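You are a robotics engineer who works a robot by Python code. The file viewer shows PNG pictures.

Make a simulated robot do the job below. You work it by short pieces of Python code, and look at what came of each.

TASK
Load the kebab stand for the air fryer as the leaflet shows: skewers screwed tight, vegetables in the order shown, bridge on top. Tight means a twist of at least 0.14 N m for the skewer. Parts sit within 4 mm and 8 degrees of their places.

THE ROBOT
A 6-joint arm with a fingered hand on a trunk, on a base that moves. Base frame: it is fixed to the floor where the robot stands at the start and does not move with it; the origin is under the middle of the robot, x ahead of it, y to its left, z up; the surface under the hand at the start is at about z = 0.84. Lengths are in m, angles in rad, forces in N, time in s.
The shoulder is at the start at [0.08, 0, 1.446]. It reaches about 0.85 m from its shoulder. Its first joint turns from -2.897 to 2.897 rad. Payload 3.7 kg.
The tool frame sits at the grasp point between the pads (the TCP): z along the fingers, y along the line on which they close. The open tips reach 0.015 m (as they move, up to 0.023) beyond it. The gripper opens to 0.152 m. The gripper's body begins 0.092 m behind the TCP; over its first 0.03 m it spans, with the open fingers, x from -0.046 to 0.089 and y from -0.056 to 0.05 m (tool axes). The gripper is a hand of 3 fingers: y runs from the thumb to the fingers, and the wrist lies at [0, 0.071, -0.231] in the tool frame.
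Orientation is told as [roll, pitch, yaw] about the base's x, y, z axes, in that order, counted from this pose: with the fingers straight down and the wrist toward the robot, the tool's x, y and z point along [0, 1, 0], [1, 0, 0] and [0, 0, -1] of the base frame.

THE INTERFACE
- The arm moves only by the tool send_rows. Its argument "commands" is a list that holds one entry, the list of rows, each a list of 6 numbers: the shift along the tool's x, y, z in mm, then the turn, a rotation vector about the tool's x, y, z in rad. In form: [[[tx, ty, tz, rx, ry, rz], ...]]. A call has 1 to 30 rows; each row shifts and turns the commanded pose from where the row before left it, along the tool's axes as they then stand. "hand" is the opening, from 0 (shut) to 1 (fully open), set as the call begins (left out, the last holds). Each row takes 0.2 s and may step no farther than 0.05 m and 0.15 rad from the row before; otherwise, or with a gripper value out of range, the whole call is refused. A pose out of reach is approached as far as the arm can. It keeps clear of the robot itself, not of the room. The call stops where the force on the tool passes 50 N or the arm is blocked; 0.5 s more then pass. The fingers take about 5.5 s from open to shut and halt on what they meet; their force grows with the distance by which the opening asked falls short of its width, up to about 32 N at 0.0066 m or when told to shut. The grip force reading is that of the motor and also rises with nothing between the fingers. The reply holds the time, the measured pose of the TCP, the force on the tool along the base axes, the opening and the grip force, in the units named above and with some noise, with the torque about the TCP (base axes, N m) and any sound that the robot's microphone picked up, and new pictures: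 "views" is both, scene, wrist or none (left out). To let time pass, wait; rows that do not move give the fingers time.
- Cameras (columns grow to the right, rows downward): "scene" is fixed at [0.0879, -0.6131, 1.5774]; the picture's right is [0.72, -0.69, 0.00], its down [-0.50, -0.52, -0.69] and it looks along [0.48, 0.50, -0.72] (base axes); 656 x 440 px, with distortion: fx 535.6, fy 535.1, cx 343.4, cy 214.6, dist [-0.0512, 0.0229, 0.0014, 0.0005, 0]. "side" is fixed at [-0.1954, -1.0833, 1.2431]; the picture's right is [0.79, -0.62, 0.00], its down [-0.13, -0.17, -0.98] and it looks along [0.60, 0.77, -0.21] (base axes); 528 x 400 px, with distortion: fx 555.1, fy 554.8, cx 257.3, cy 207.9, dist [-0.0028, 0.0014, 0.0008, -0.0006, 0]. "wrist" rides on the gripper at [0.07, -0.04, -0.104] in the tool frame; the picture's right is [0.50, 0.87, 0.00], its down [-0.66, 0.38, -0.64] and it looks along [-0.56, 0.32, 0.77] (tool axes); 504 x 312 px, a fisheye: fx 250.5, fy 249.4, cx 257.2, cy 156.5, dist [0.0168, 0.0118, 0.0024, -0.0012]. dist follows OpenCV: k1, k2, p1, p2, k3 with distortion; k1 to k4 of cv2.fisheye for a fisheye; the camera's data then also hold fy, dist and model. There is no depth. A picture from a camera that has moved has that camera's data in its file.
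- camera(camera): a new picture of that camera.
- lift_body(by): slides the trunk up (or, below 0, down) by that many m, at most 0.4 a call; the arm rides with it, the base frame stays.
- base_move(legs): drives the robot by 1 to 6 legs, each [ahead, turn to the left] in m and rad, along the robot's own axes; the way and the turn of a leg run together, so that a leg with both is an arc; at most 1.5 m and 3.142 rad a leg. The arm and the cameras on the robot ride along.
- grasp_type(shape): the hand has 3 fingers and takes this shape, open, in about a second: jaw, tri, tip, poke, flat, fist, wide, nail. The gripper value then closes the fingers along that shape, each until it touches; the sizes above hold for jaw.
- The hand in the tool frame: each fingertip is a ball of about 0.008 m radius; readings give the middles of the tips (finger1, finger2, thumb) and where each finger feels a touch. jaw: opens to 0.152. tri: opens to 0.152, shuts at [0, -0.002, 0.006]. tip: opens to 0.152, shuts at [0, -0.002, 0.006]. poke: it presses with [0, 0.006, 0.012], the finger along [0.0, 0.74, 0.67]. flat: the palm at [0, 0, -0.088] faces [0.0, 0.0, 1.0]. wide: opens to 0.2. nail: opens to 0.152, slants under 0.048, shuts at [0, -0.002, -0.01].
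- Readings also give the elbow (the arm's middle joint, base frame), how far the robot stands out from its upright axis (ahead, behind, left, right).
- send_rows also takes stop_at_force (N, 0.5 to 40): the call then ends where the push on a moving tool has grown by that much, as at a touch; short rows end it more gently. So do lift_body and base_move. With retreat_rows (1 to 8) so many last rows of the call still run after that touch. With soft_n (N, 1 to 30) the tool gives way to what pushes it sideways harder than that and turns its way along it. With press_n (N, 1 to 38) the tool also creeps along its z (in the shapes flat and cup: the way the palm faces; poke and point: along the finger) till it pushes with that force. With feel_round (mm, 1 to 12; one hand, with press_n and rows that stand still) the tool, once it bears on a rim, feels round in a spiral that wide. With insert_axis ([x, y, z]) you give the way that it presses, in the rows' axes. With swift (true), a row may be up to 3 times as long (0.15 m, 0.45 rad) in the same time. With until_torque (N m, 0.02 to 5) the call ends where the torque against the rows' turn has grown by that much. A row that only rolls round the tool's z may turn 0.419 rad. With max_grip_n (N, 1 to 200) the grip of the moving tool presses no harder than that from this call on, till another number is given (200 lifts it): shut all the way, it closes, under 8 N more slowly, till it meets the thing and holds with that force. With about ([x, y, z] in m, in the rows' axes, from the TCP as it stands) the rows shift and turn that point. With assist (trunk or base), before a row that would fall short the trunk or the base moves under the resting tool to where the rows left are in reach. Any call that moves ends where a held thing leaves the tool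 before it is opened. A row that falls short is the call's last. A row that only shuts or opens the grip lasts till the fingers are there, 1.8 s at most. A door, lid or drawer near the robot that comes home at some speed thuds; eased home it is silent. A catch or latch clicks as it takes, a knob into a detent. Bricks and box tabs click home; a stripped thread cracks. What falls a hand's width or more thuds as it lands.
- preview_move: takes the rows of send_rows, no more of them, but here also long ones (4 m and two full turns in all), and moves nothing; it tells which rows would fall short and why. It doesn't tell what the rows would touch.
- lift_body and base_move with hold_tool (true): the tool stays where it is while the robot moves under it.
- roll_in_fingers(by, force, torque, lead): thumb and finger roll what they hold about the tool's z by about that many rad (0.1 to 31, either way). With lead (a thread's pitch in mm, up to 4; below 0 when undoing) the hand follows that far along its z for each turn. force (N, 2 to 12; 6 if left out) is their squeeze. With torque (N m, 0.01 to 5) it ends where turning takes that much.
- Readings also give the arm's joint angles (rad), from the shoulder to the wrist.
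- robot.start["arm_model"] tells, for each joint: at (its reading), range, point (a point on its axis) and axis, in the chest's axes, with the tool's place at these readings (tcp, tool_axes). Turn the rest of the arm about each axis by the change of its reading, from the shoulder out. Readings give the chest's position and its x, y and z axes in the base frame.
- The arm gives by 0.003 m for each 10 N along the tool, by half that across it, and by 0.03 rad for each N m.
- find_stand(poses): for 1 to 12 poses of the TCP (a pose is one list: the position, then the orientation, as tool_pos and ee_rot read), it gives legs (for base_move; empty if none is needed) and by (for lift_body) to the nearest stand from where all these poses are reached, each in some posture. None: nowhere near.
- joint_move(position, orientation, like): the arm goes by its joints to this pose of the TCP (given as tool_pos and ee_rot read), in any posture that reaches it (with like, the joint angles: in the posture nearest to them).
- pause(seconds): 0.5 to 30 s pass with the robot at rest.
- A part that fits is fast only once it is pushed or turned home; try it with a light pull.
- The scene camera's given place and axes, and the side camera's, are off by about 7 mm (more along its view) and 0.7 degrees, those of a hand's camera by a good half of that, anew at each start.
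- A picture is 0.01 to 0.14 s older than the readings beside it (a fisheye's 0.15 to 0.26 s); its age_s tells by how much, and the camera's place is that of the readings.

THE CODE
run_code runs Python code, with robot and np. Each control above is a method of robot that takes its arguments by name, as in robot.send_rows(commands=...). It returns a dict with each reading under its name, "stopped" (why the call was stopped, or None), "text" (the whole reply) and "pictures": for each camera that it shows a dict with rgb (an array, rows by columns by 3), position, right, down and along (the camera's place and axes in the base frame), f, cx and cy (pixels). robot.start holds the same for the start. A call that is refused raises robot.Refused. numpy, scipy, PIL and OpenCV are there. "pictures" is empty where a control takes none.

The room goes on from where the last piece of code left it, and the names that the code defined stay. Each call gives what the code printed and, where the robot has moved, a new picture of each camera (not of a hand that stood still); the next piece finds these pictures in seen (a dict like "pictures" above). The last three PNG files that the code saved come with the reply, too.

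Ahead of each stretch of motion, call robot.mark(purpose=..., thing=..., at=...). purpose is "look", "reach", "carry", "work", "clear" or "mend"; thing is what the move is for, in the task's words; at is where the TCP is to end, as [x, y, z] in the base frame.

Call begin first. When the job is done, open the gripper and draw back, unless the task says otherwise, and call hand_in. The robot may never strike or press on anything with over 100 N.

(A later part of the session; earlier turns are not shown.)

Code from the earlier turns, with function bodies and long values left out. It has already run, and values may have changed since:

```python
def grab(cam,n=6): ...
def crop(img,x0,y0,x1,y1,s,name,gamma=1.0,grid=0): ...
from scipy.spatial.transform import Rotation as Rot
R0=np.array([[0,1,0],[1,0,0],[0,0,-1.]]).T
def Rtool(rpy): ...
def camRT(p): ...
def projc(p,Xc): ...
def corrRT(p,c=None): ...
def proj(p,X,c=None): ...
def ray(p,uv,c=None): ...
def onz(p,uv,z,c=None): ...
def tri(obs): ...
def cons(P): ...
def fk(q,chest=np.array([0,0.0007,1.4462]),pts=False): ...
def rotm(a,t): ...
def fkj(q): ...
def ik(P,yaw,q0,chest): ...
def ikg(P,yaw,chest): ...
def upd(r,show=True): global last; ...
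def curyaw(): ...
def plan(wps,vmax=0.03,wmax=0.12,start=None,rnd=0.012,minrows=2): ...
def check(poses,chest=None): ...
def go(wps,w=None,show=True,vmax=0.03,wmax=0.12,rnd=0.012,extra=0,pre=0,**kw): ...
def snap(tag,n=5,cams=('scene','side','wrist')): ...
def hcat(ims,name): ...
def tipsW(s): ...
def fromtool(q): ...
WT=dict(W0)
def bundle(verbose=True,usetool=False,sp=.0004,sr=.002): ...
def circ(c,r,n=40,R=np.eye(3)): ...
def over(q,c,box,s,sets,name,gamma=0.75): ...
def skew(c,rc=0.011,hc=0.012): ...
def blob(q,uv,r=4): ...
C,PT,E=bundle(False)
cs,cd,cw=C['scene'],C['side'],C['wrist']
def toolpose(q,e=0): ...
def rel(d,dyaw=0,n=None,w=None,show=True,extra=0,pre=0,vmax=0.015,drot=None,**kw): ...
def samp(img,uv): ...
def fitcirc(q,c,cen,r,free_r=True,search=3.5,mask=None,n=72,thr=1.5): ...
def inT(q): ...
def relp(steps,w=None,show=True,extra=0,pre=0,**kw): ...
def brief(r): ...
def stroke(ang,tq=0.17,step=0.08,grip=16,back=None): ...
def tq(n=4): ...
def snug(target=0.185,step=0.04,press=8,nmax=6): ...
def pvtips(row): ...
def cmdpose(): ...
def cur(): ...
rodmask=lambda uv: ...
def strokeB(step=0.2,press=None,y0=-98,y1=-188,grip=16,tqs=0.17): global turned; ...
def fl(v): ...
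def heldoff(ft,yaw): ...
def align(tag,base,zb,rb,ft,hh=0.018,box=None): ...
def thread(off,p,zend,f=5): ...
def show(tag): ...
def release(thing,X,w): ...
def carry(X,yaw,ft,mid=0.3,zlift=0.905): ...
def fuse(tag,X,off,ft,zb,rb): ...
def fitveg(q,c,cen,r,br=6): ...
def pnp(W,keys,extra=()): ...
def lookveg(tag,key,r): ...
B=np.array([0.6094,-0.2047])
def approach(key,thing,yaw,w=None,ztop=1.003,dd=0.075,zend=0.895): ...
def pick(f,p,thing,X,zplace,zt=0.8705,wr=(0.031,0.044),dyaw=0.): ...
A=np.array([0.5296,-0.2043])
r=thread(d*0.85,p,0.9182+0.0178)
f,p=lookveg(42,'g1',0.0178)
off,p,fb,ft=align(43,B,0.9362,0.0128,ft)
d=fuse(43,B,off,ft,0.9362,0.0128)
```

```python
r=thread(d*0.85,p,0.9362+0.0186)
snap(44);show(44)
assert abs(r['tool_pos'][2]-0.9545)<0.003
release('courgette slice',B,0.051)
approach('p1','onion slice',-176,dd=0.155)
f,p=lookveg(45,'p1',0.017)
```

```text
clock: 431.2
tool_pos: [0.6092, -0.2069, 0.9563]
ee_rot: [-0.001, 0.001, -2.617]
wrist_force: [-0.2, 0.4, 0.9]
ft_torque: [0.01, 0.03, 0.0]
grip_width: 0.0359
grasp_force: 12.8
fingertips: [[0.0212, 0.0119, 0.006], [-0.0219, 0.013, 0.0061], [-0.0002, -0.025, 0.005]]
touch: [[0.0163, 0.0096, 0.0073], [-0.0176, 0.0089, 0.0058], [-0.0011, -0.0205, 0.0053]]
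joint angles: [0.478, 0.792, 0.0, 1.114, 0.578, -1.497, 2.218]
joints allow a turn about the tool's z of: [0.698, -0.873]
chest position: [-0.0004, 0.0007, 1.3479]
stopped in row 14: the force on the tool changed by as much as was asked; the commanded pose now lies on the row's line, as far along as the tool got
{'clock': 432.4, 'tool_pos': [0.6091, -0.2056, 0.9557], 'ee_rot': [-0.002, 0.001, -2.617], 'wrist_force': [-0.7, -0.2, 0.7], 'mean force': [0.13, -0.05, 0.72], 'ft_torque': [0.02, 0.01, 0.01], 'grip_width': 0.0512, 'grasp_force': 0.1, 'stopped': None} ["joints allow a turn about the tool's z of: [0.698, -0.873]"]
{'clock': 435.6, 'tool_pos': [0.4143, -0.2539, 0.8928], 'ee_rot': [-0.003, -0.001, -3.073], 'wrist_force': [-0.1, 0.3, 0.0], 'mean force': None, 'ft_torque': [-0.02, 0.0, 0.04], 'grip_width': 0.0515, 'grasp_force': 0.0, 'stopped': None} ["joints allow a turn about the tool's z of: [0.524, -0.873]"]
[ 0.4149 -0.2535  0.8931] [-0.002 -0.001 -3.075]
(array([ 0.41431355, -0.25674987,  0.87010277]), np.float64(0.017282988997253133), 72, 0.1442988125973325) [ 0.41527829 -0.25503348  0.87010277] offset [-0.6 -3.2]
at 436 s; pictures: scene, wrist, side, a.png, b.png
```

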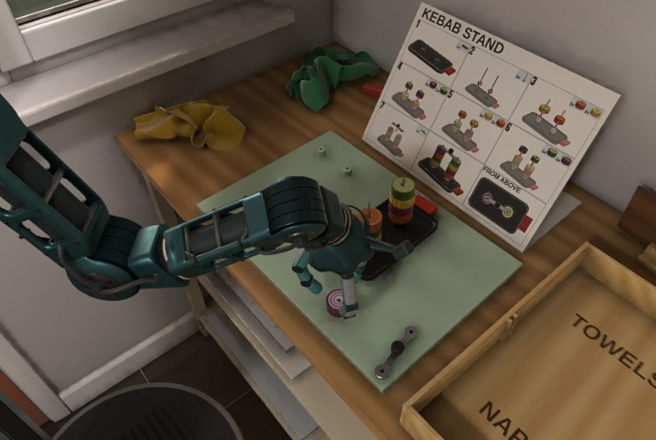

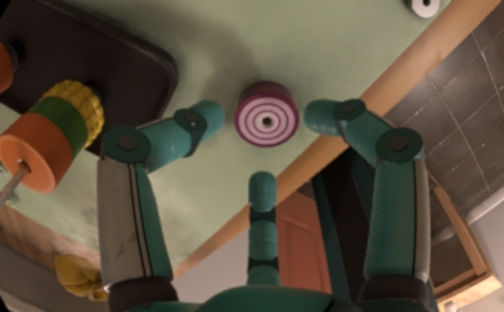

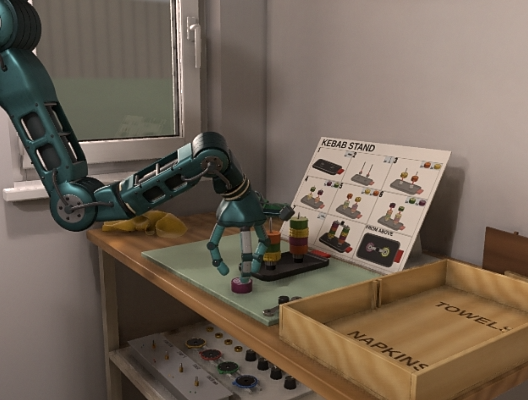

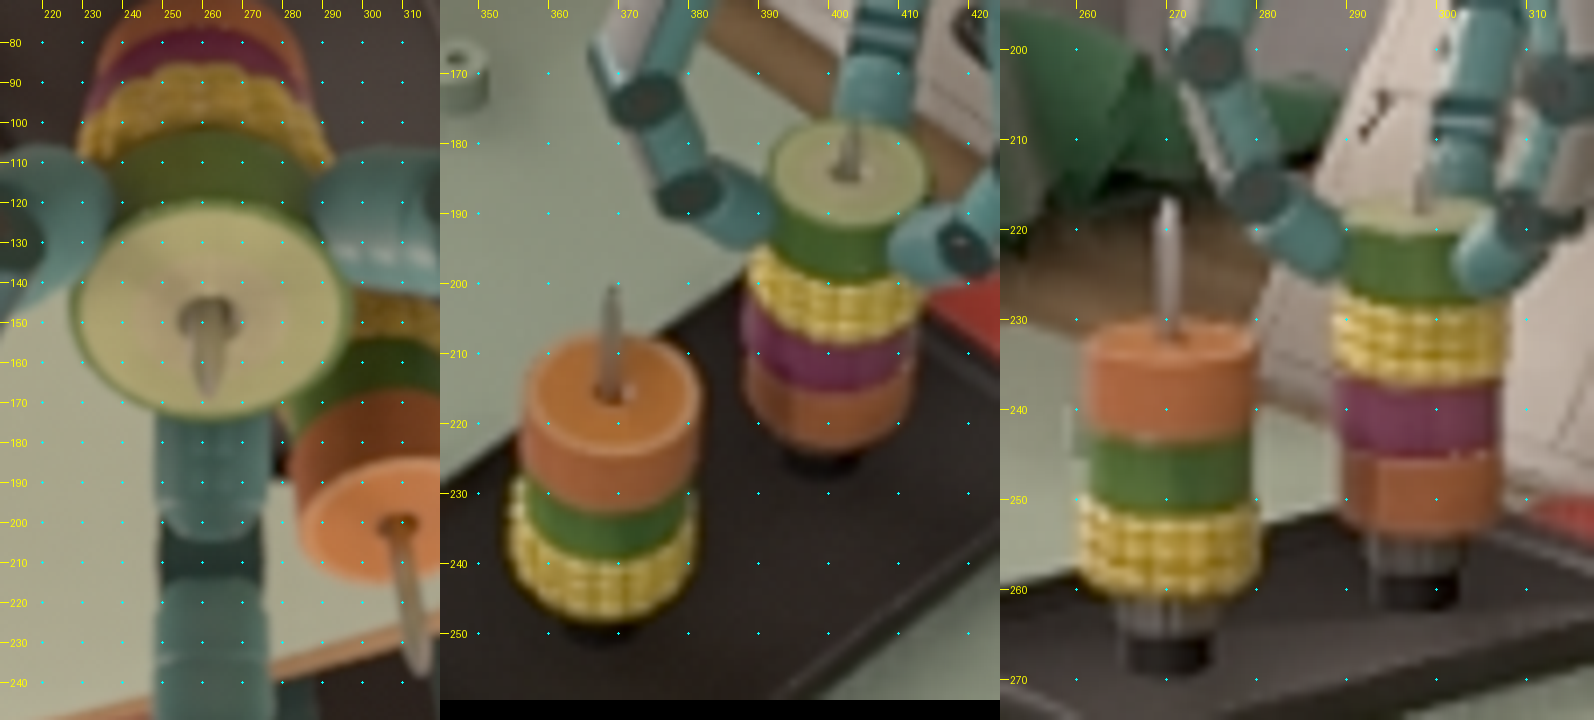

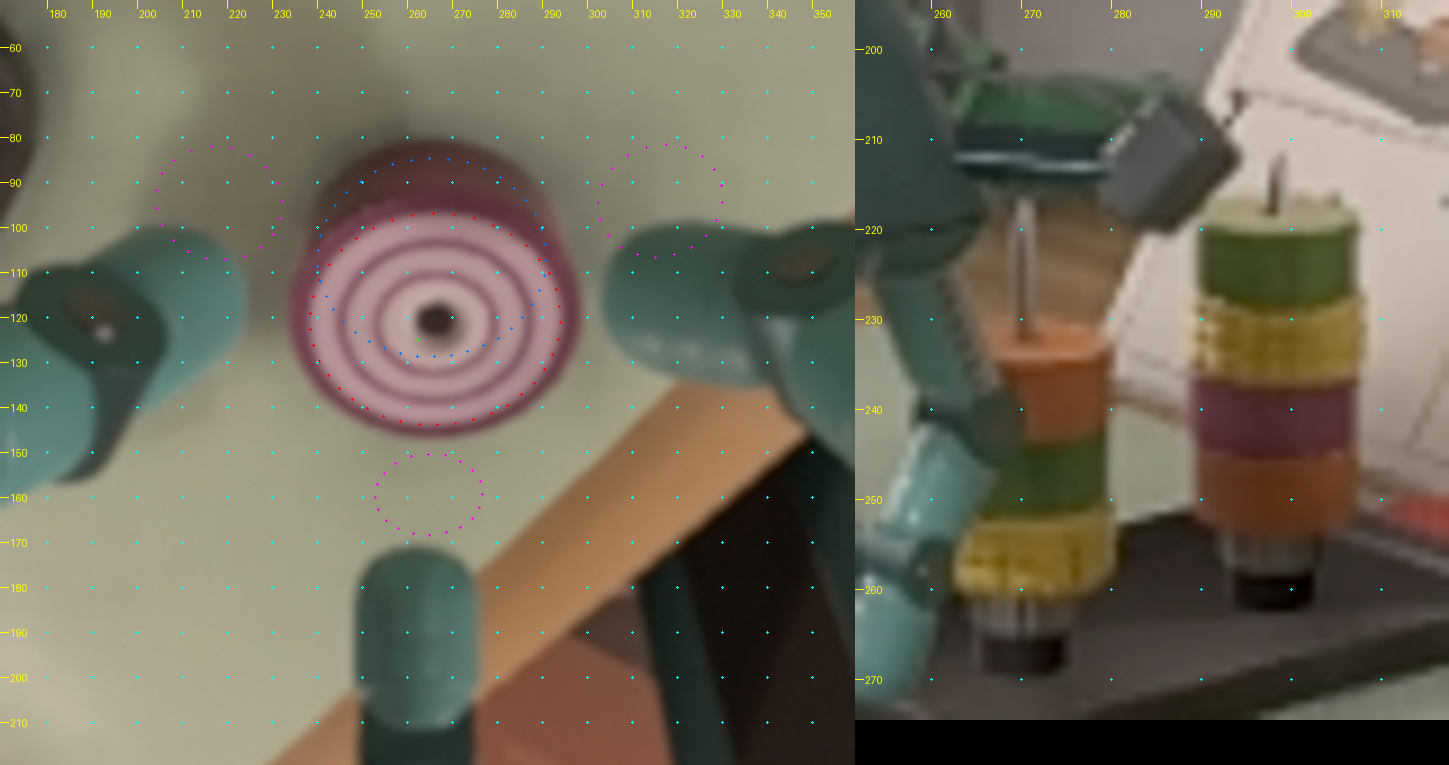

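```python
ft=pick(f,p,'onion slice',A,0.954)
brief(carry(A,-157,ft))
snap(46)
off,p,fb,ft=align(46,A,0.9362,0.020,ft)
d=fuse(46,A,off,ft,0.9362,0.020)
```

```text
{'clock': 437.1, 'tool_pos': [0.4141, -0.2581, 0.871], 'ee_rot': [-0.003, -0.001, -3.073], 'wrist_force': [0.0, 0.1, 0.7], 'mean force': None, 'ft_torque': [0.02, 0.0, 0.0], 'grip_width': 0.0515, 'grasp_force': 0.1, 'stopped': None} ["joints allow a turn about the tool's z of: [0.524, -0.873]"]
{'clock': 438.4, 'tool_pos': [0.4142, -0.2582, 0.8708], 'ee_rot': [-0.003, -0.001, -3.073], 'wrist_force': [-0.3, -0.1, 0.4], 'mean force': [-0.09, 0.21, 0.12], 'ft_torque': [-0.02, 0.04, 0.04], 'grip_width': 0.0374, 'grasp_force': 12.4, 'stopped': None} ["joints allow a turn about the tool's z of: [0.524, -0.873]"]
[[0.0157, 0.0095, 0.0062], [-0.018, 0.0104, 0.0064], [-0.0004, -0.0214, 0.0059]]
held (array([-0.00114951, -0.00071596, -0.00163038]), np.float64(0.017338785937375267), 72, 0.14196654734963726) [-0.00036667 -0.00026667]
{'clock': 441.1, 'tool_pos': [0.5308, -0.2063, 1.0016], 'ee_rot': [0.001, 0.0, -2.739], 'wrist_force': [0.4, -0.6, 1.0], 'mean force': None, 'ft_torque': [0.01, 0.01, 0.03], 'grip_width': 0.0372, 'grasp_force': 11.8, 'stopped': None} ["joints allow a turn about the tool's z of: [0.524, -0.524]"]
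tool [ 0.5314 -0.2049  1.0004] [-0.    0.   -2.74] held (array([-0.00156751, -0.00072677, -0.00163038]), np.float64(0.017399421073267016), 72, 0.1396759875698278) 
base (array([ 0.53093245, -0.20345947,  0.9362    ]), np.float64(0.020592138728049204), 44, 0.08837410563548367) 
hole [ 0.5315 -0.2031  0.984 ] offset mm [-0.57 -0.34]
scene held (array([ 0.53019077, -0.2035168 ,  1.00203885]), np.float64(0.017440497987142905), 72, 0.08806711862153141) base (array([ 0.53143376, -0.2038803 ,  0.9362    ]), 0.02, 72, 0.24232372098719407) lateral mm 1.11 fused [ 0.23 -0.95]
at 441 s; pictures: scene, wrist, side, a.png
```

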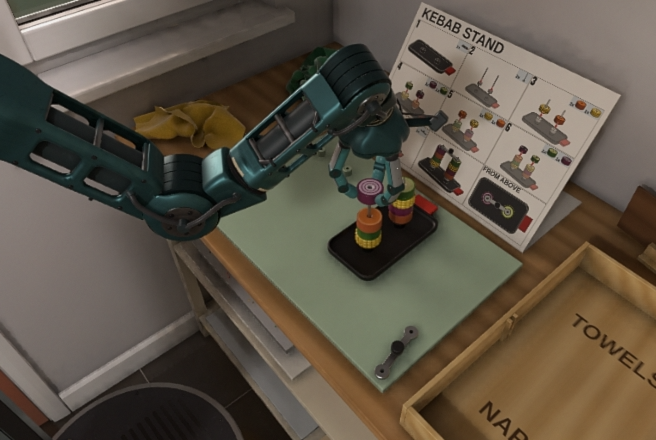

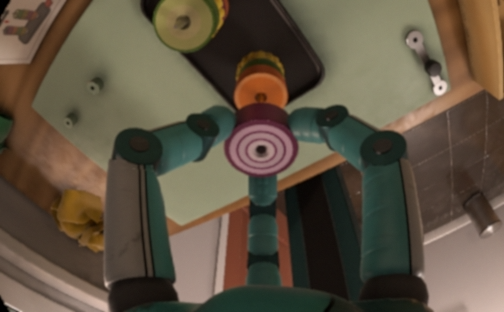

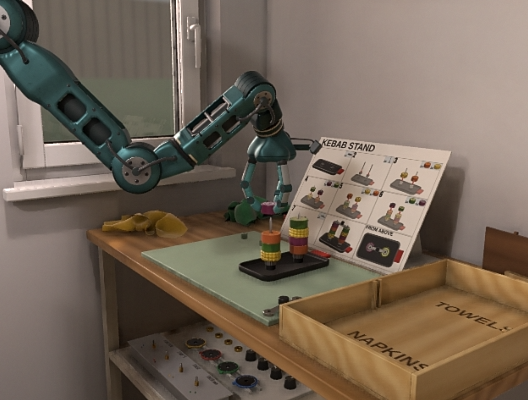

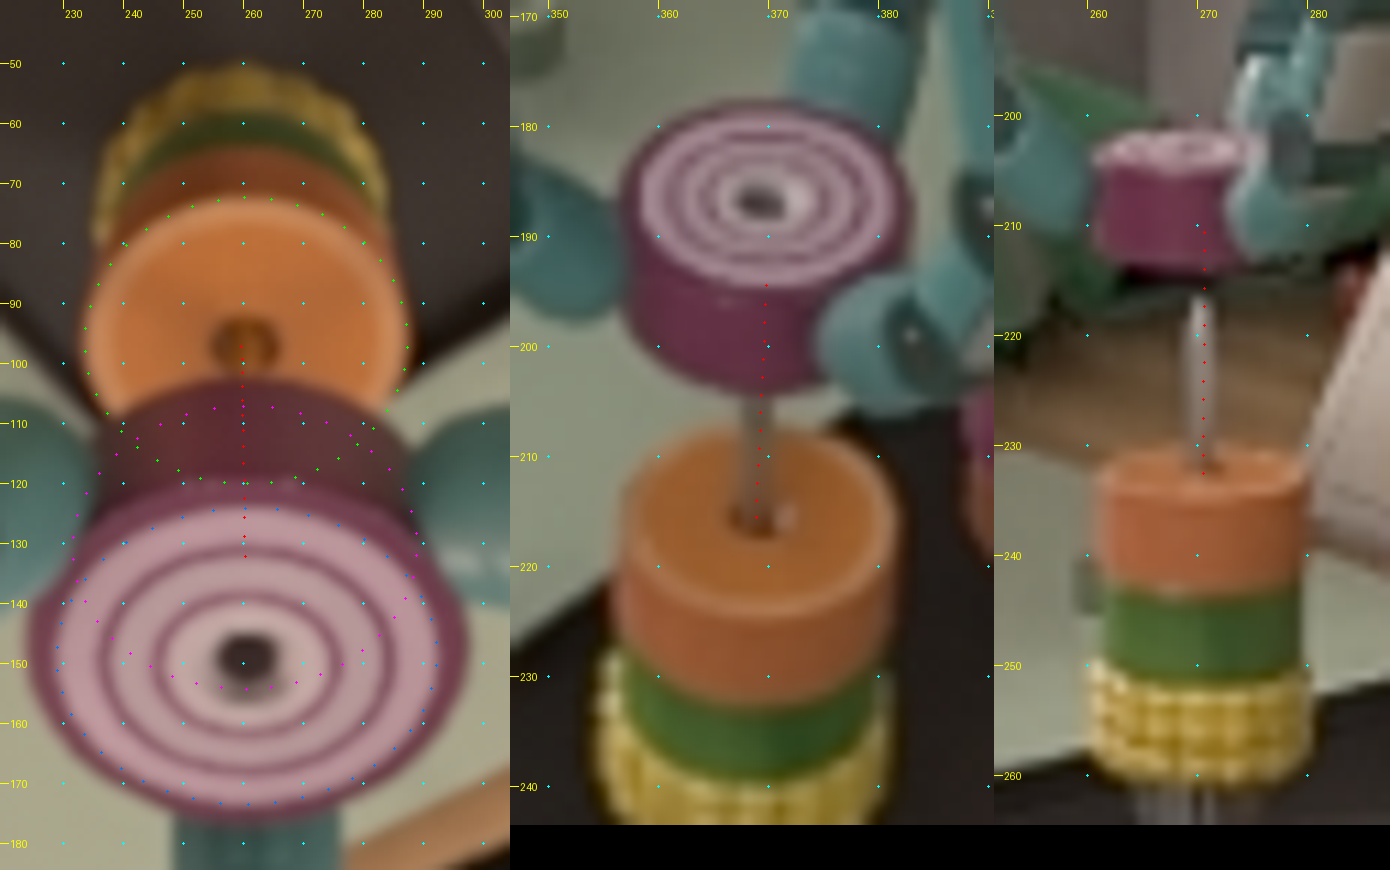

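```python
r=thread(d*0.8,p,0.9362+0.0182)
snap(47);show(47)
assert abs(r['tool_pos'][2]-0.9545)<0.003
release('onion slice',A,0.048)
PT['knob']=np.r_[(PT['br1']+PT['br2'])[:2]/2+[0,-0.002],0.870];o=PT['knob']
pc=cmdpose()[0];u=(o[:2]-pc[:2])/np.linalg.norm(o[:2]-pc[:2])
brief(go([(*pc[:2],0.985,-157)],vmax=0.025,show=False))
robot.mark(purpose='reach',thing='bridge',at=fl([*o[:2],0.8715]))
brief(go([(*pc[:2],1.001,-157),(*(pc[:2]+u*0.07),0.998,-153),(*o[:2],0.935,-142),(*o[:2],0.898,-142)],vmax=0.028,rnd=0.008,w=0.032,show=False))
snap(48)
p,Rt=toolpose(W48);print(p,Rot.from_matrix(Rt@R0.T).as_euler('xyz'))
over(W48,cw,(170,40,360,220),6,[circ(o,0.009),circ(PT['br1'],0.011),circ(PT['br2'],0.011),[np.r_[p[:2],0.87]]],'b.png',0.6)
hcat([crop(S48['rgb'],355,290,450,390,7,'c.png',0.7,10),crop(D48['rgb'],245,205,325,325,7,'c.png',0.7,10)],'c.png')
```

```text
clock: 444.7
tool_pos: [0.5292, -0.2068, 0.9568]
ee_rot: [0.001, 0.002, -2.739]
wrist_force: [0.2, -0.4, 1.7]
ft_torque: [0.01, 0.02, 0.0]
grip_width: 0.0372
grasp_force: 11.6
fingertips: [[0.0207, 0.012, 0.0062], [-0.0232, 0.0131, 0.0064], [0.0004, -0.0255, 0.0063]]
touch: [[0.0164, 0.0095, 0.0069], [-0.0188, 0.0099, 0.0058], [-0.0008, -0.0211, 0.0062]]
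joint angles: [0.55, 0.555, 0.0, 1.576, 0.553, -1.66, 2.377]
joints allow a turn about the tool's z of: [0.698, -0.698]
chest position: [-0.0006, 0.0009, 1.3479]
stopped in row 14: the force on the tool changed by as much as was asked; the commanded pose now lies on the row's line, as far along as the tool got
{'clock': 445.9, 'tool_pos': [0.5293, -0.2069, 0.9563], 'ee_rot': [0.001, 0.002, -2.739], 'wrist_force': [0.7, 0.1, 0.7], 'mean force': [-0.47, 0.08, 0.91], 'ft_torque': [-0.04, 0.02, -0.02], 'grip_width': 0.0479, 'grasp_force': 0.0, 'stopped': None} ["joints allow a turn about the tool's z of: [0.698, -0.698]"]
{'clock': 447.1, 'tool_pos': [0.5302, -0.2089, 0.9857], 'ee_rot': [0.002, 0.002, -2.741], 'wrist_force': [-0.2, 0.0, 0.6], 'mean force': None, 'ft_torque': [-0.01, 0.03, 0.03], 'grip_width': 0.048, 'grasp_force': 0.0, 'stopped': None} ["joints allow a turn about the tool's z of: [0.524, -0.524]"]
{'clock': 450.1, 'tool_pos': [0.419, -0.374, 0.8978], 'ee_rot': [-0.001, 0.001, -2.485], 'wrist_force': [-0.3, 0.5, 0.0], 'mean force': None, 'ft_torque': [-0.02, -0.04, -0.01], 'grip_width': 0.0313, 'grasp_force': 0.1, 'stopped': None} ["joints allow a turn about the tool's z of: [1.222, -0.698]"]
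[ 0.41950374 -0.37439008  0.89586778] [-0.00135798 -0.00182156 -2.48396203]
at 450 s; pictures: scene, wrist, side, a.png, b.png, c.png
```

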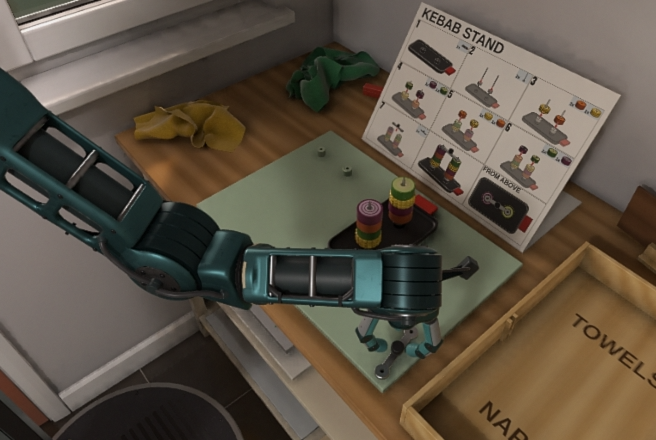

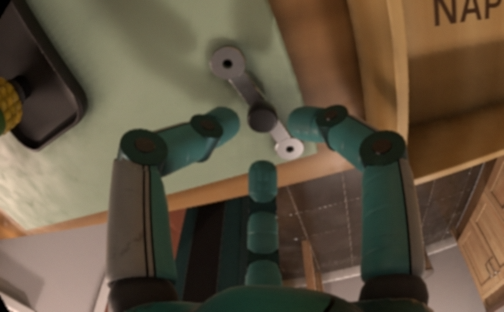

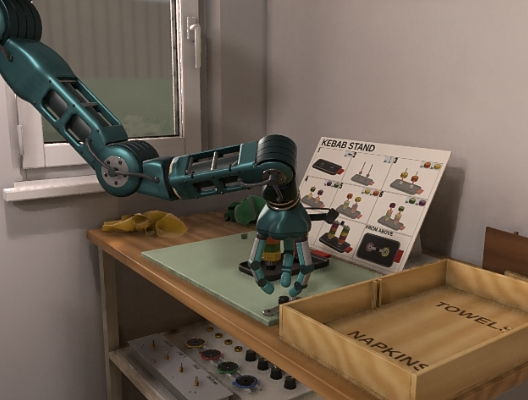

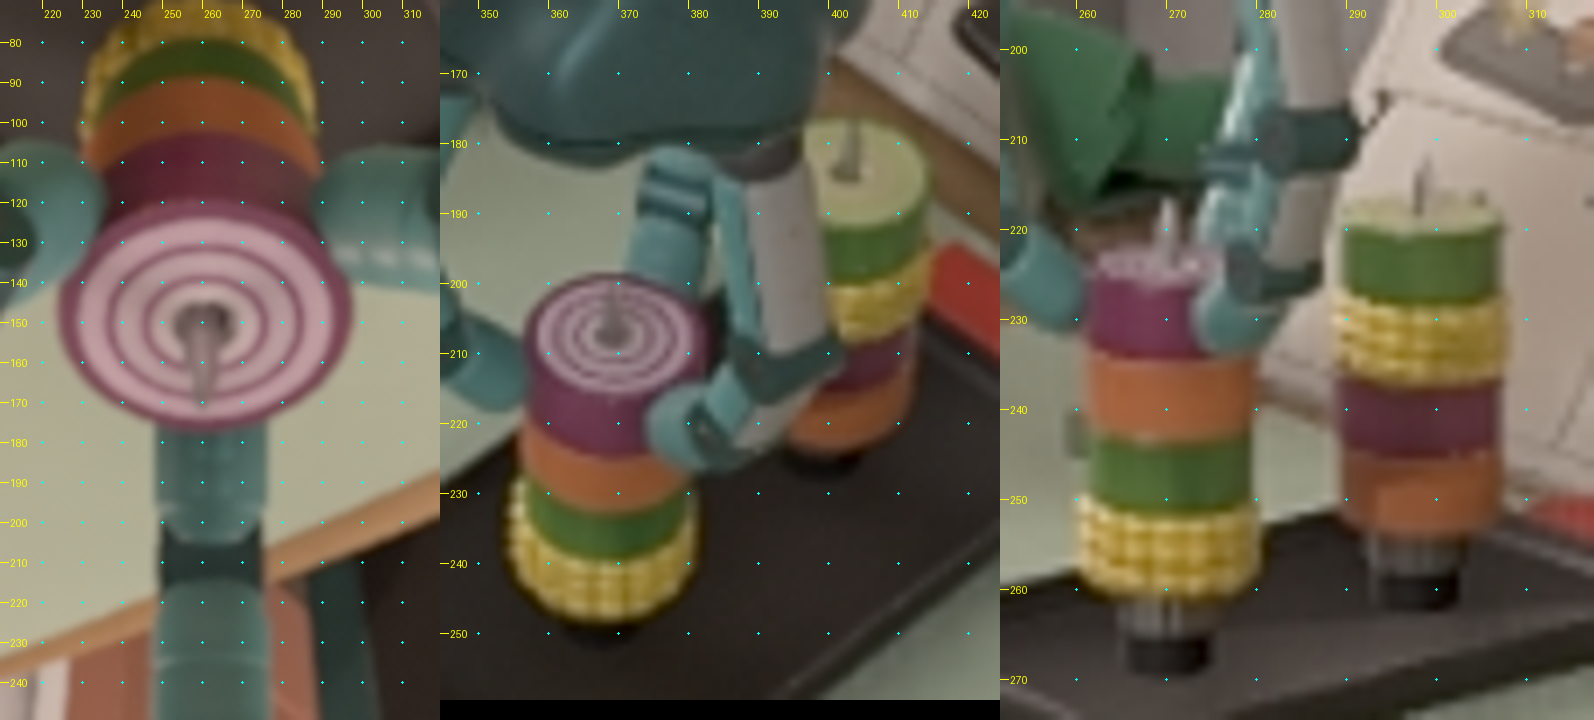

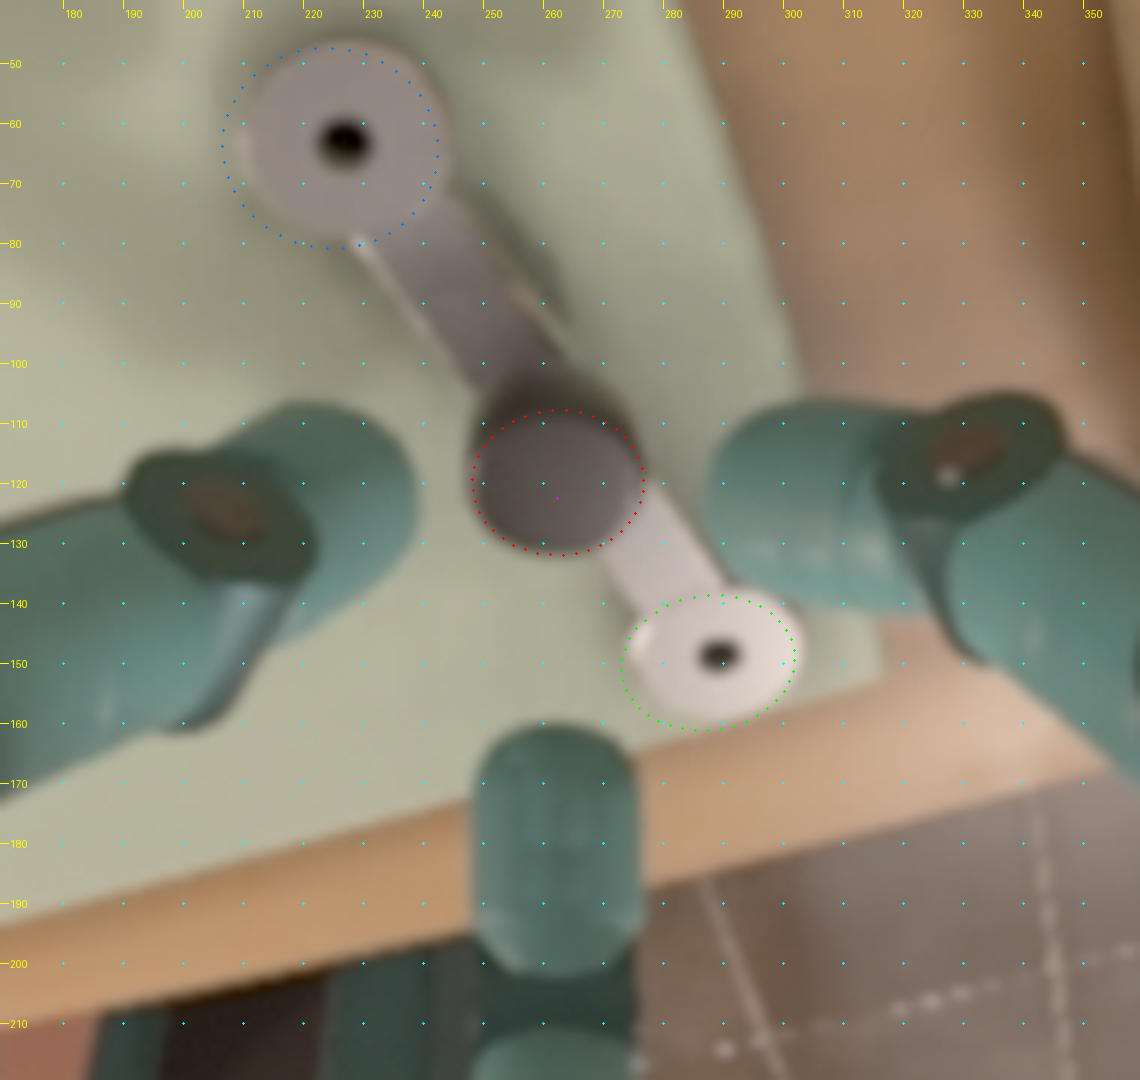

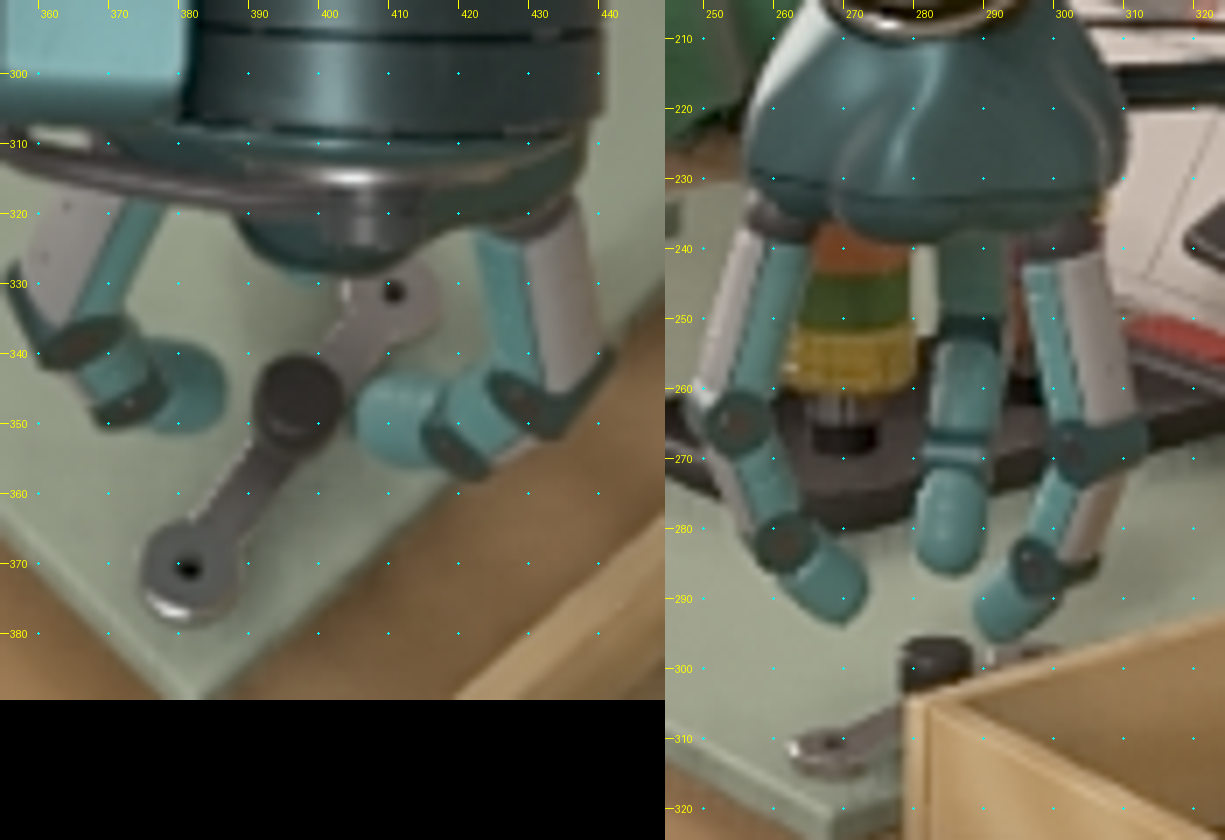

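```python
u1=blob(W48,(289.3,148.7),5);u2=blob(W48,(227,63.3),7);print(u1,u2)
for z in (0.855,0.857,0.859):
    a,b=onz(W48,u1,z,cw),onz(W48,u2,z,cw);print(z,np.linalg.norm(a-b).round(4),((a+b)/2).round(4),np.degrees(np.arctan2(*(b-a)[1::-1])).round(2))
fk_=fitcirc(W48,cw,o,0.009,search=1.5,mask=lambda uv:uv[:,1]>116);print(fk_)
a,b=onz(W48,u1,0.8568,cw),onz(W48,u2,0.8568,cw)
d=((a+b)/2-p)*1000;d[2]=(0.8718-0.8968)*1000;print(d)
r=relp([(d[0]/2,d[1]/2,d[2]/5)]*2+[(0,0,d[2]/5)]*2+[(0,0,d[2]/10)]*2,stop_at_force=3,w=0.027,show=False);brief(r)
assert not r['stopped']
upd(robot.send_rows(commands=[[[0.]*6]],hand=0,max_grip_n=15))
snap(49)
hcat([crop(W49['rgb'],190,40,330,200,5,'a.png',0.7,10),crop(D49['rgb'],255,270,310,325,10,'a.png',0.7,10)],'a.png')
```

```text
(289.35, 148.79) (227.03, 63.31)
0.855 0.0804 [ 0.4203 -0.3744  0.855 ] 10.25
0.857 0.0793 [ 0.4213 -0.3747  0.857 ] 10.25
0.859 0.0782 [ 0.4224 -0.3751  0.859 ] 10.25
(array([ 0.42163189, -0.37502885,  0.87      ]), np.float64(0.009619926116988515), 42, 0.14033736604925925)
[  1.7302665   -0.31489469 -25.        ]
{'clock': 451.7, 'tool_pos': [0.4226, -0.3736, 0.8722], 'ee_rot': [-0.005, 0.0, -2.477], 'wrist_force': [-0.2, -0.5, 0.3], 'mean force': None, 'ft_torque': [-0.06, -0.03, -0.01], 'grip_width': 0.0256, 'grasp_force': 0.1, 'stopped': None} ["joints allow a turn about the tool's z of: [1.222, -0.698]"]
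clock: 453.2
tool_pos: [0.4227, -0.3737, 0.8723]
ee_rot: [-0.003, 0.0, -2.478]
wrist_force: [0.4, -0.2, -0.4]
mean force: [-0.08, 0.33, -0.1]
ft_torque: [-0.01, 0.02, -0.04]
grip_width: 0.0138
grasp_force: 15.3
fingertips: [[0.015, 0.009, 0.006], [-0.0142, 0.0085, 0.0059], [0.0003, -0.011, 0.0049]]
touch: [[0.0102, 0.0076, 0.0068], [-0.0082, 0.0086, 0.008], [-0.0002, -0.0053, 0.0068]]
joint angles: [0.969, 0.688, 0.0, 1.002, 0.703, -1.705, 1.6]
joints allow a turn about the tool's z of: [1.222, -0.698]
chest position: [-0.0002, 0.0006, 1.3479]
at 453 s; pictures: scene, wrist, side, a.png
```

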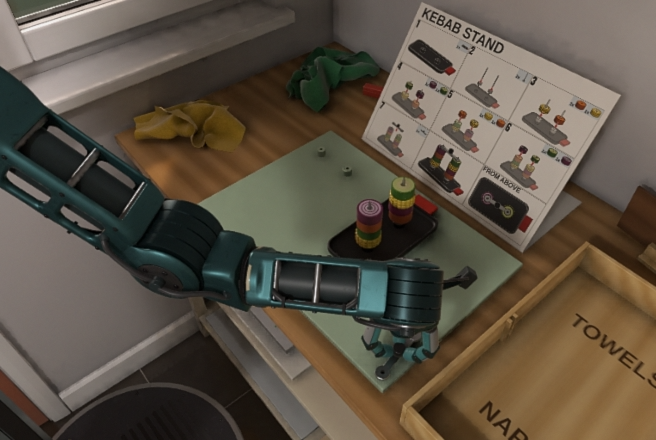

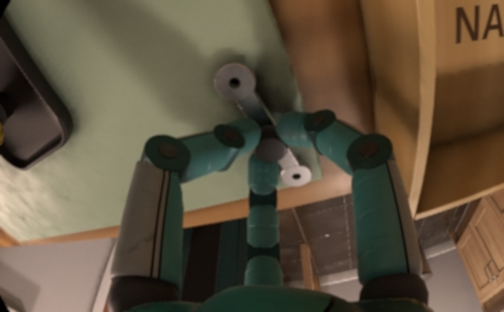

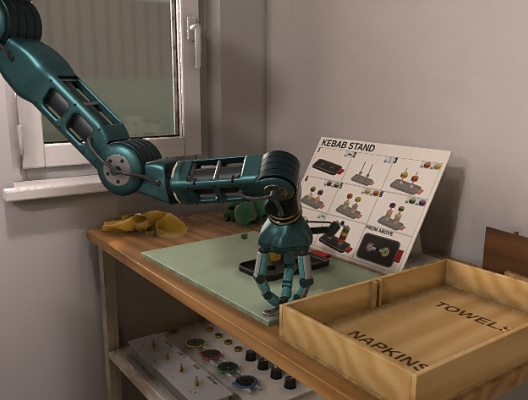

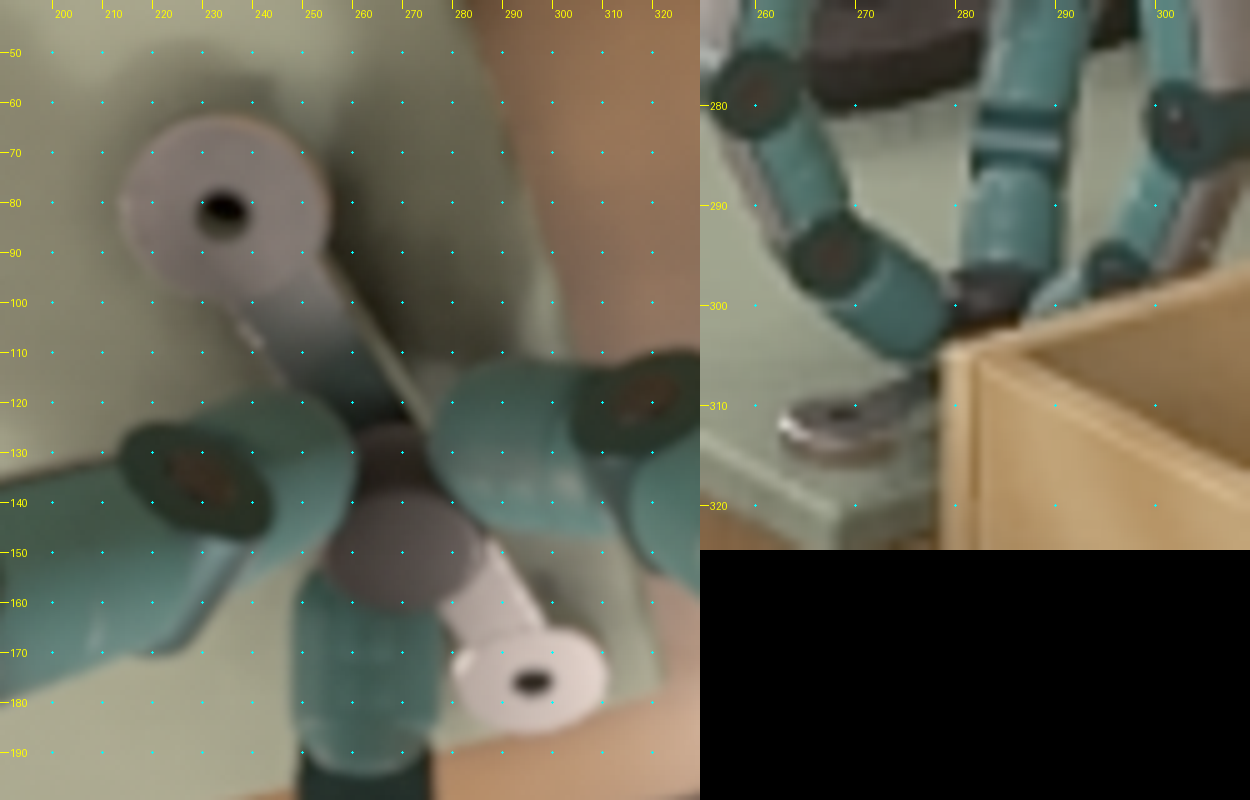

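```python
def eyes(W,g1=(296,176),g2=(234,82)):
    u1=blob(W,g1,6);u1=blob(W,u1,6);u2=blob(W,g2,8);u2=blob(W,u2,8);q=inT(W)
    a,b=onz(q,u1,0.0155,cw),onz(q,(u2[0],u2[1]+0.5),0.0155,cw)
    T=corrRT(WT,cw)[1];k=0.080/np.linalg.norm(a-b);return T+k*(a-T),T+k*(b-T),u1,u2
ea,eb,u1,u2=eyes(W49);print(ea,eb,u1,u2)
fa=fitcirc(S49,cs,[*A,0.9565],0.0172,search=1.5);fb_=fitcirc(S49,cs,[*B,0.9565],0.018,search=1.5);print(fa,fb_)
A=np.array([0.5298,-0.2043]);B=np.array([0.6098,-0.2046])
M=(A+B)/2;angAB=np.arctan2(*(B-A)[::-1]);v=R0@(eb-ea);yaw=np.degrees(angAB-np.arctan2(v[1],v[0]));print(yaw)
t=M-(Rtool([0,0,np.radians(yaw)])@((ea+eb)/2))[:2];pc=cmdpose()[0]
robot.mark(purpose='carry',thing='bridge',at=fl([*t,0.977]))
go([(*pc[:2],0.91,-142),(0.50,-0.285,1.005,-150),(*t,1.014,yaw),(*t,1.004,yaw)],vmax=0.024,rnd=0.008)
snap(50)
ea,eb,u1,u2=eyes(W50);print(ea,eb,u1,u2)
p,Rt=toolpose(W50);Ea,Eb=p+Rt@ea,p+Rt@eb;print(p,Ea,Eb)
sets=[[np.r_[E_[:2],z] for z in (0.9565,0.9735,E_[2])] for E_ in (Ea,Eb)]+[circ([*Ea[:2],0.9565],0.0174),circ([*Eb[:2],0.9565],0.018)]
over(W50,cw,(185,35,335,200),7,sets,'a.png')
hcat([over(S50,cs,(345,150,425,230),9,sets[:2],'b.png'),over(D50,cd,(255,185,315,240),12,sets[:2],'b.png')],'b.png')
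```

```text
[-0.0206195   0.03953654  0.01569731] [ 0.01974421 -0.02953423  0.01569731] (295.98, 176.07) (234.06, 82.35)
(array([ 0.5303266 , -0.20477535,  0.9565    ]), np.float64(0.017679168897485345), 72, 0.08309005353463762) (array([ 0.60952114, -0.20512964,  0.9565    ]), np.float64(0.018008352278366613), 71, 0.1541327326154625)
-149.9136141220748
clock: 456.7
tool_pos: [0.5739, -0.2027, 1.0027]
ee_rot: [0.0, -0.001, -2.615]
wrist_force: [0.1, -0.1, -0.4]
ft_torque: [-0.04, 0.02, 0.01]
grip_width: 0.0139
grasp_force: 14.7
fingertips: [[0.015, 0.009, 0.006], [-0.0142, 0.0085, 0.0059], [0.0003, -0.011, 0.0049]]
touch: [[0.0101, 0.0072, 0.0064], [-0.0089, 0.0079, 0.0078], [0.001, -0.0075, 0.0065]]
joint angles: [0.503, 0.74, 0.0, 1.407, 0.59, -1.71, 2.33]
joints allow a turn about the tool's z of: [0.698, -0.698]
chest position: [-0.0002, 0.0004, 1.3479]
[-0.02093852  0.04016059  0.01541508] [ 0.01797175 -0.02973928  0.01541508] (296.47, 176.94) (232.16, 85.01)
[ 0.57507452 -0.20212706  1.00118417] [ 0.52981345 -0.20420316  0.98582045] [ 0.60979963 -0.20271909  0.98572941]
at 457 s; pictures: scene, wrist, side, a.png, b.png
```

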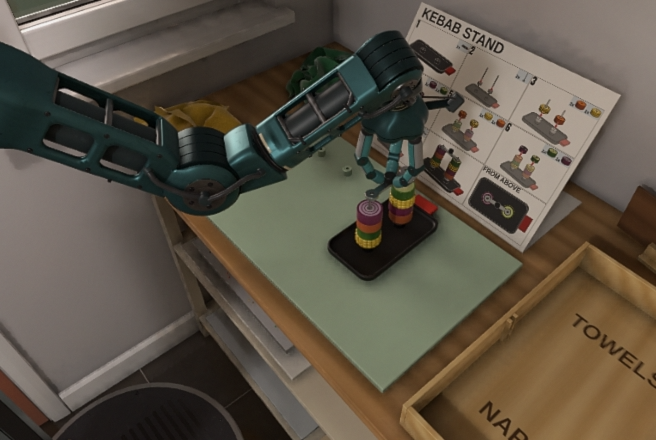

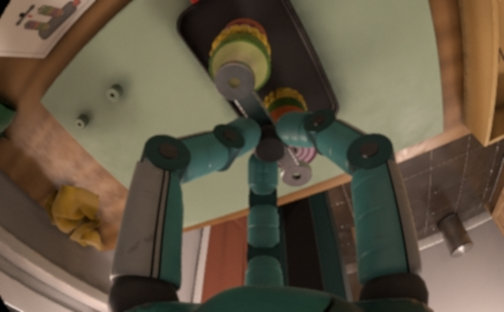

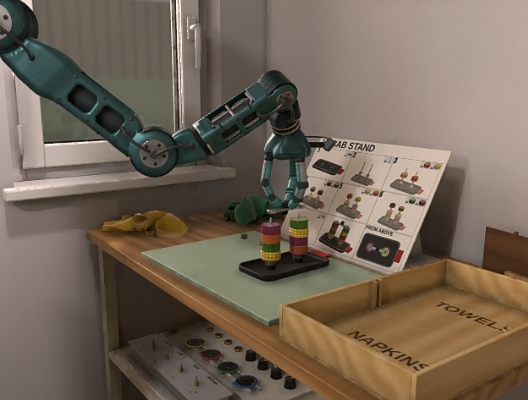

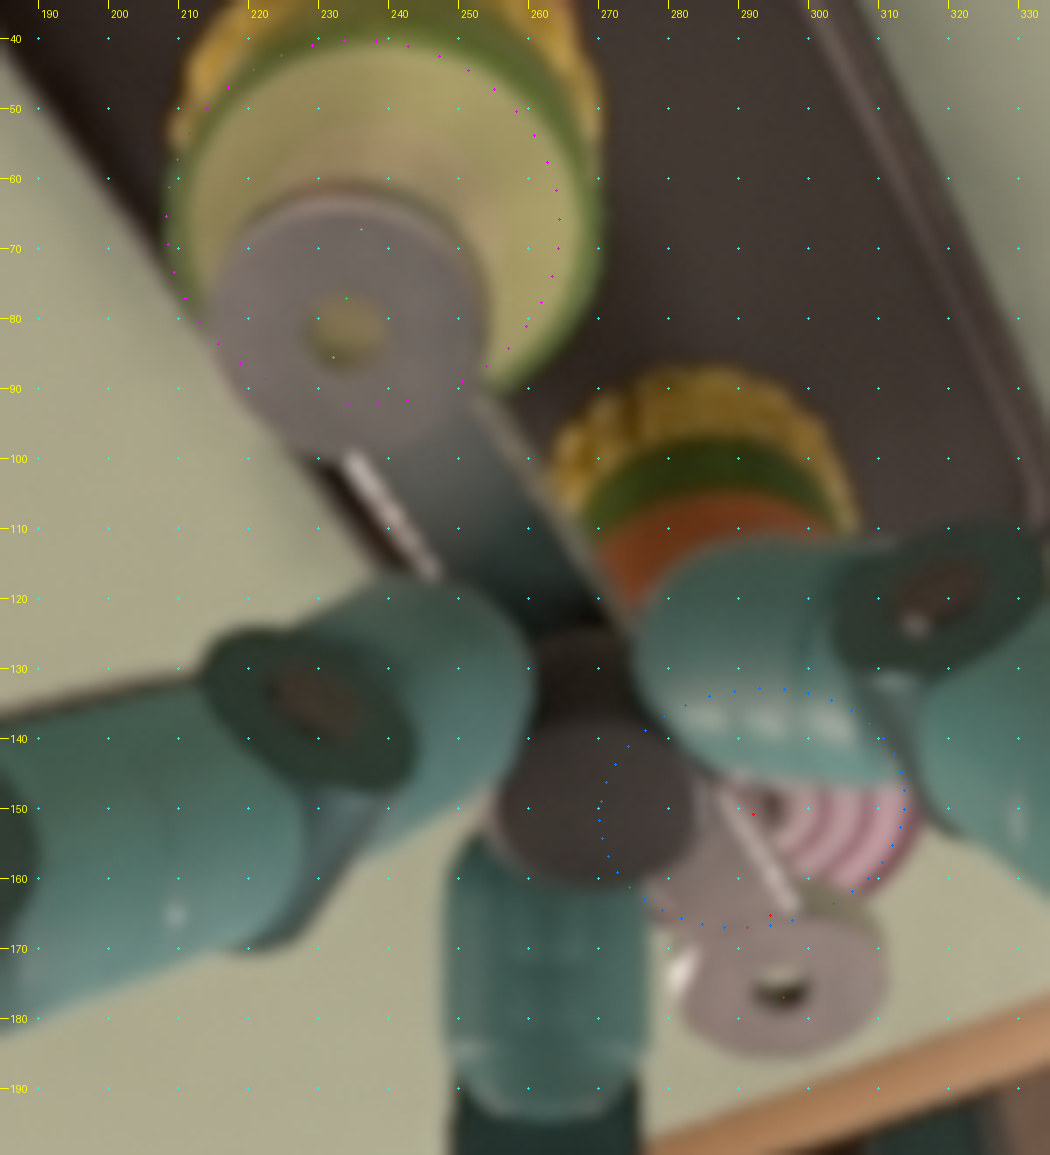

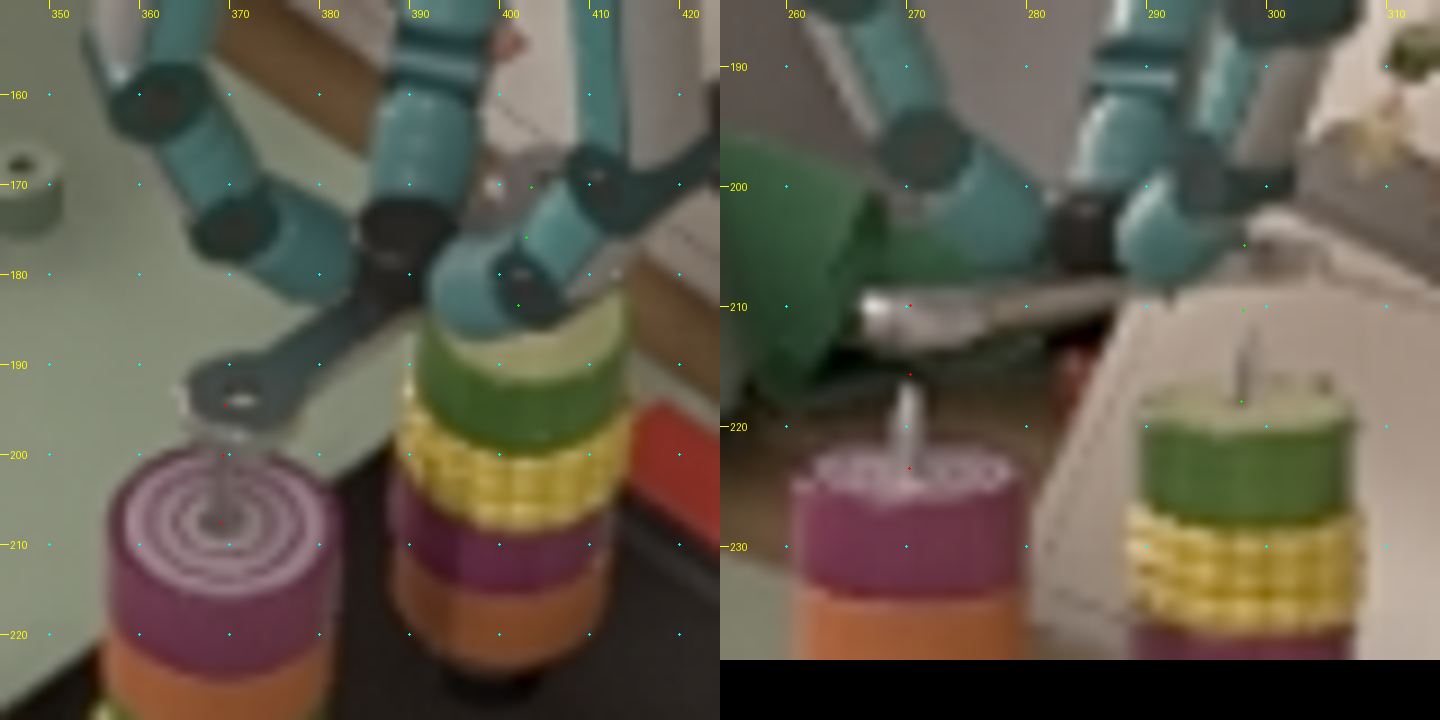

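```python
def bridgefit(tag,ua,ub,sa=None):
    W,S,D=[globals()[c+str(tag)] for c in 'WSD'];p,Rt=toolpose(W);q=inT(W)
    a,b=onz(q,ua,0.0155,cw),onz(q,ub,0.0155,cw);T=corrRT(WT,cw)[1];k=0.080/np.linalg.norm(a-b)
    Ea,Eb=p+Rt@(T+k*(a-T)),p+Rt@(T+k*(b-T));print('k',k,'Ea',Ea.round(4),'Eb',Eb.round(4))
    return Ea,Eb
q=inT(W50)
fe=fitcirc(q,cw,onz(q,(233.8,82.3),0.0155,cw),0.003,search=1.5,n=36);print(fe,proj(q,fe[0],cw))
fe2=fitcirc(q,cw,onz(q,(296,175.5),0.0155,cw),0.0108,search=1.5,mask=lambda uv:uv[:,1]>172);print(fe2,proj(q,fe2[0],cw))
Ea,Eb=bridgefit(50,(296.0,175.6),tuple(proj(q,fe[0],cw)[0]+[0,0.3]))
sB=fitcirc(W50,cw,onz(W50,(239,68),0.9565,cw),0.018,search=2,mask=lambda uv:uv[:,1]<70+(uv[:,0]-210)*0.3);print('stack B',sB)
sA=fitcirc(W50,cw,onz(W50,(292.5,150.5),0.9565,cw),0.0174,free_r=False,search=1.5,mask=lambda uv:(uv[:,1]>147)&(uv[:,0]>303));print('stack A',sA)
print('eyeA tri',tri([(S50,(371.3,193.2),cs),(W50,(296.0,175.6),cw)]),'stackA scene',fitcirc(S50,cs,[*A,0.9565],0.0174,search=1.5,mask=lambda uv:uv[:,1]>202))
sets=[[np.r_[E_[:2],z] for z in (0.9565,0.9735,E_[2])] for E_ in (Ea,Eb)]+[circ(Ea,0.011),circ(Eb,0.011),circ(sA[0],sA[1]),circ(sB[0],sB[1]),circ(Ea,0.003,12),circ(Eb,0.003,12)]
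over(W50,cw,(195,35,325,195),8,sets,'a.png')
hcat([over(S50,cs,(350,155,420,220),11,sets[:6],'b.png'),over(D50,cd,(258,195,312,232),14,sets[:6],'b.png')],'b.png')
```

```text
(array([ 0.01992152, -0.02977693,  0.0155    ]), np.float64(0.003137616786696687), 36, 0.13318435622116448) [[233.78030334  82.52989898]]
(array([-0.02001456,  0.03988313,  0.0155    ]), np.float64(0.01038957980892843), 45, 0.16523753462078172) [[296.91065416 175.90594856]]
k 1.0057856529269698 Ea [ 0.5304 -0.2042  0.985 ] Eb [ 0.6104 -0.2041  0.9849]
stack B (array([ 0.6085615 , -0.20422099,  0.9565    ]), np.float64(0.017911216166506497), 45, 0.14314888863977904)
stack A (array([ 0.53069816, -0.20484863,  0.9565    ]), 0.0174, 12, 0.12258974121072566)
eyeA tri [ 0.53271065 -0.20494418  0.987364  ] stackA scene (array([ 0.5303618 , -0.20478447,  0.9565    ]), np.float64(0.017580028810334516), 52, 0.08393352191777209)
at 457 s; pictures: a.png, b.png
```

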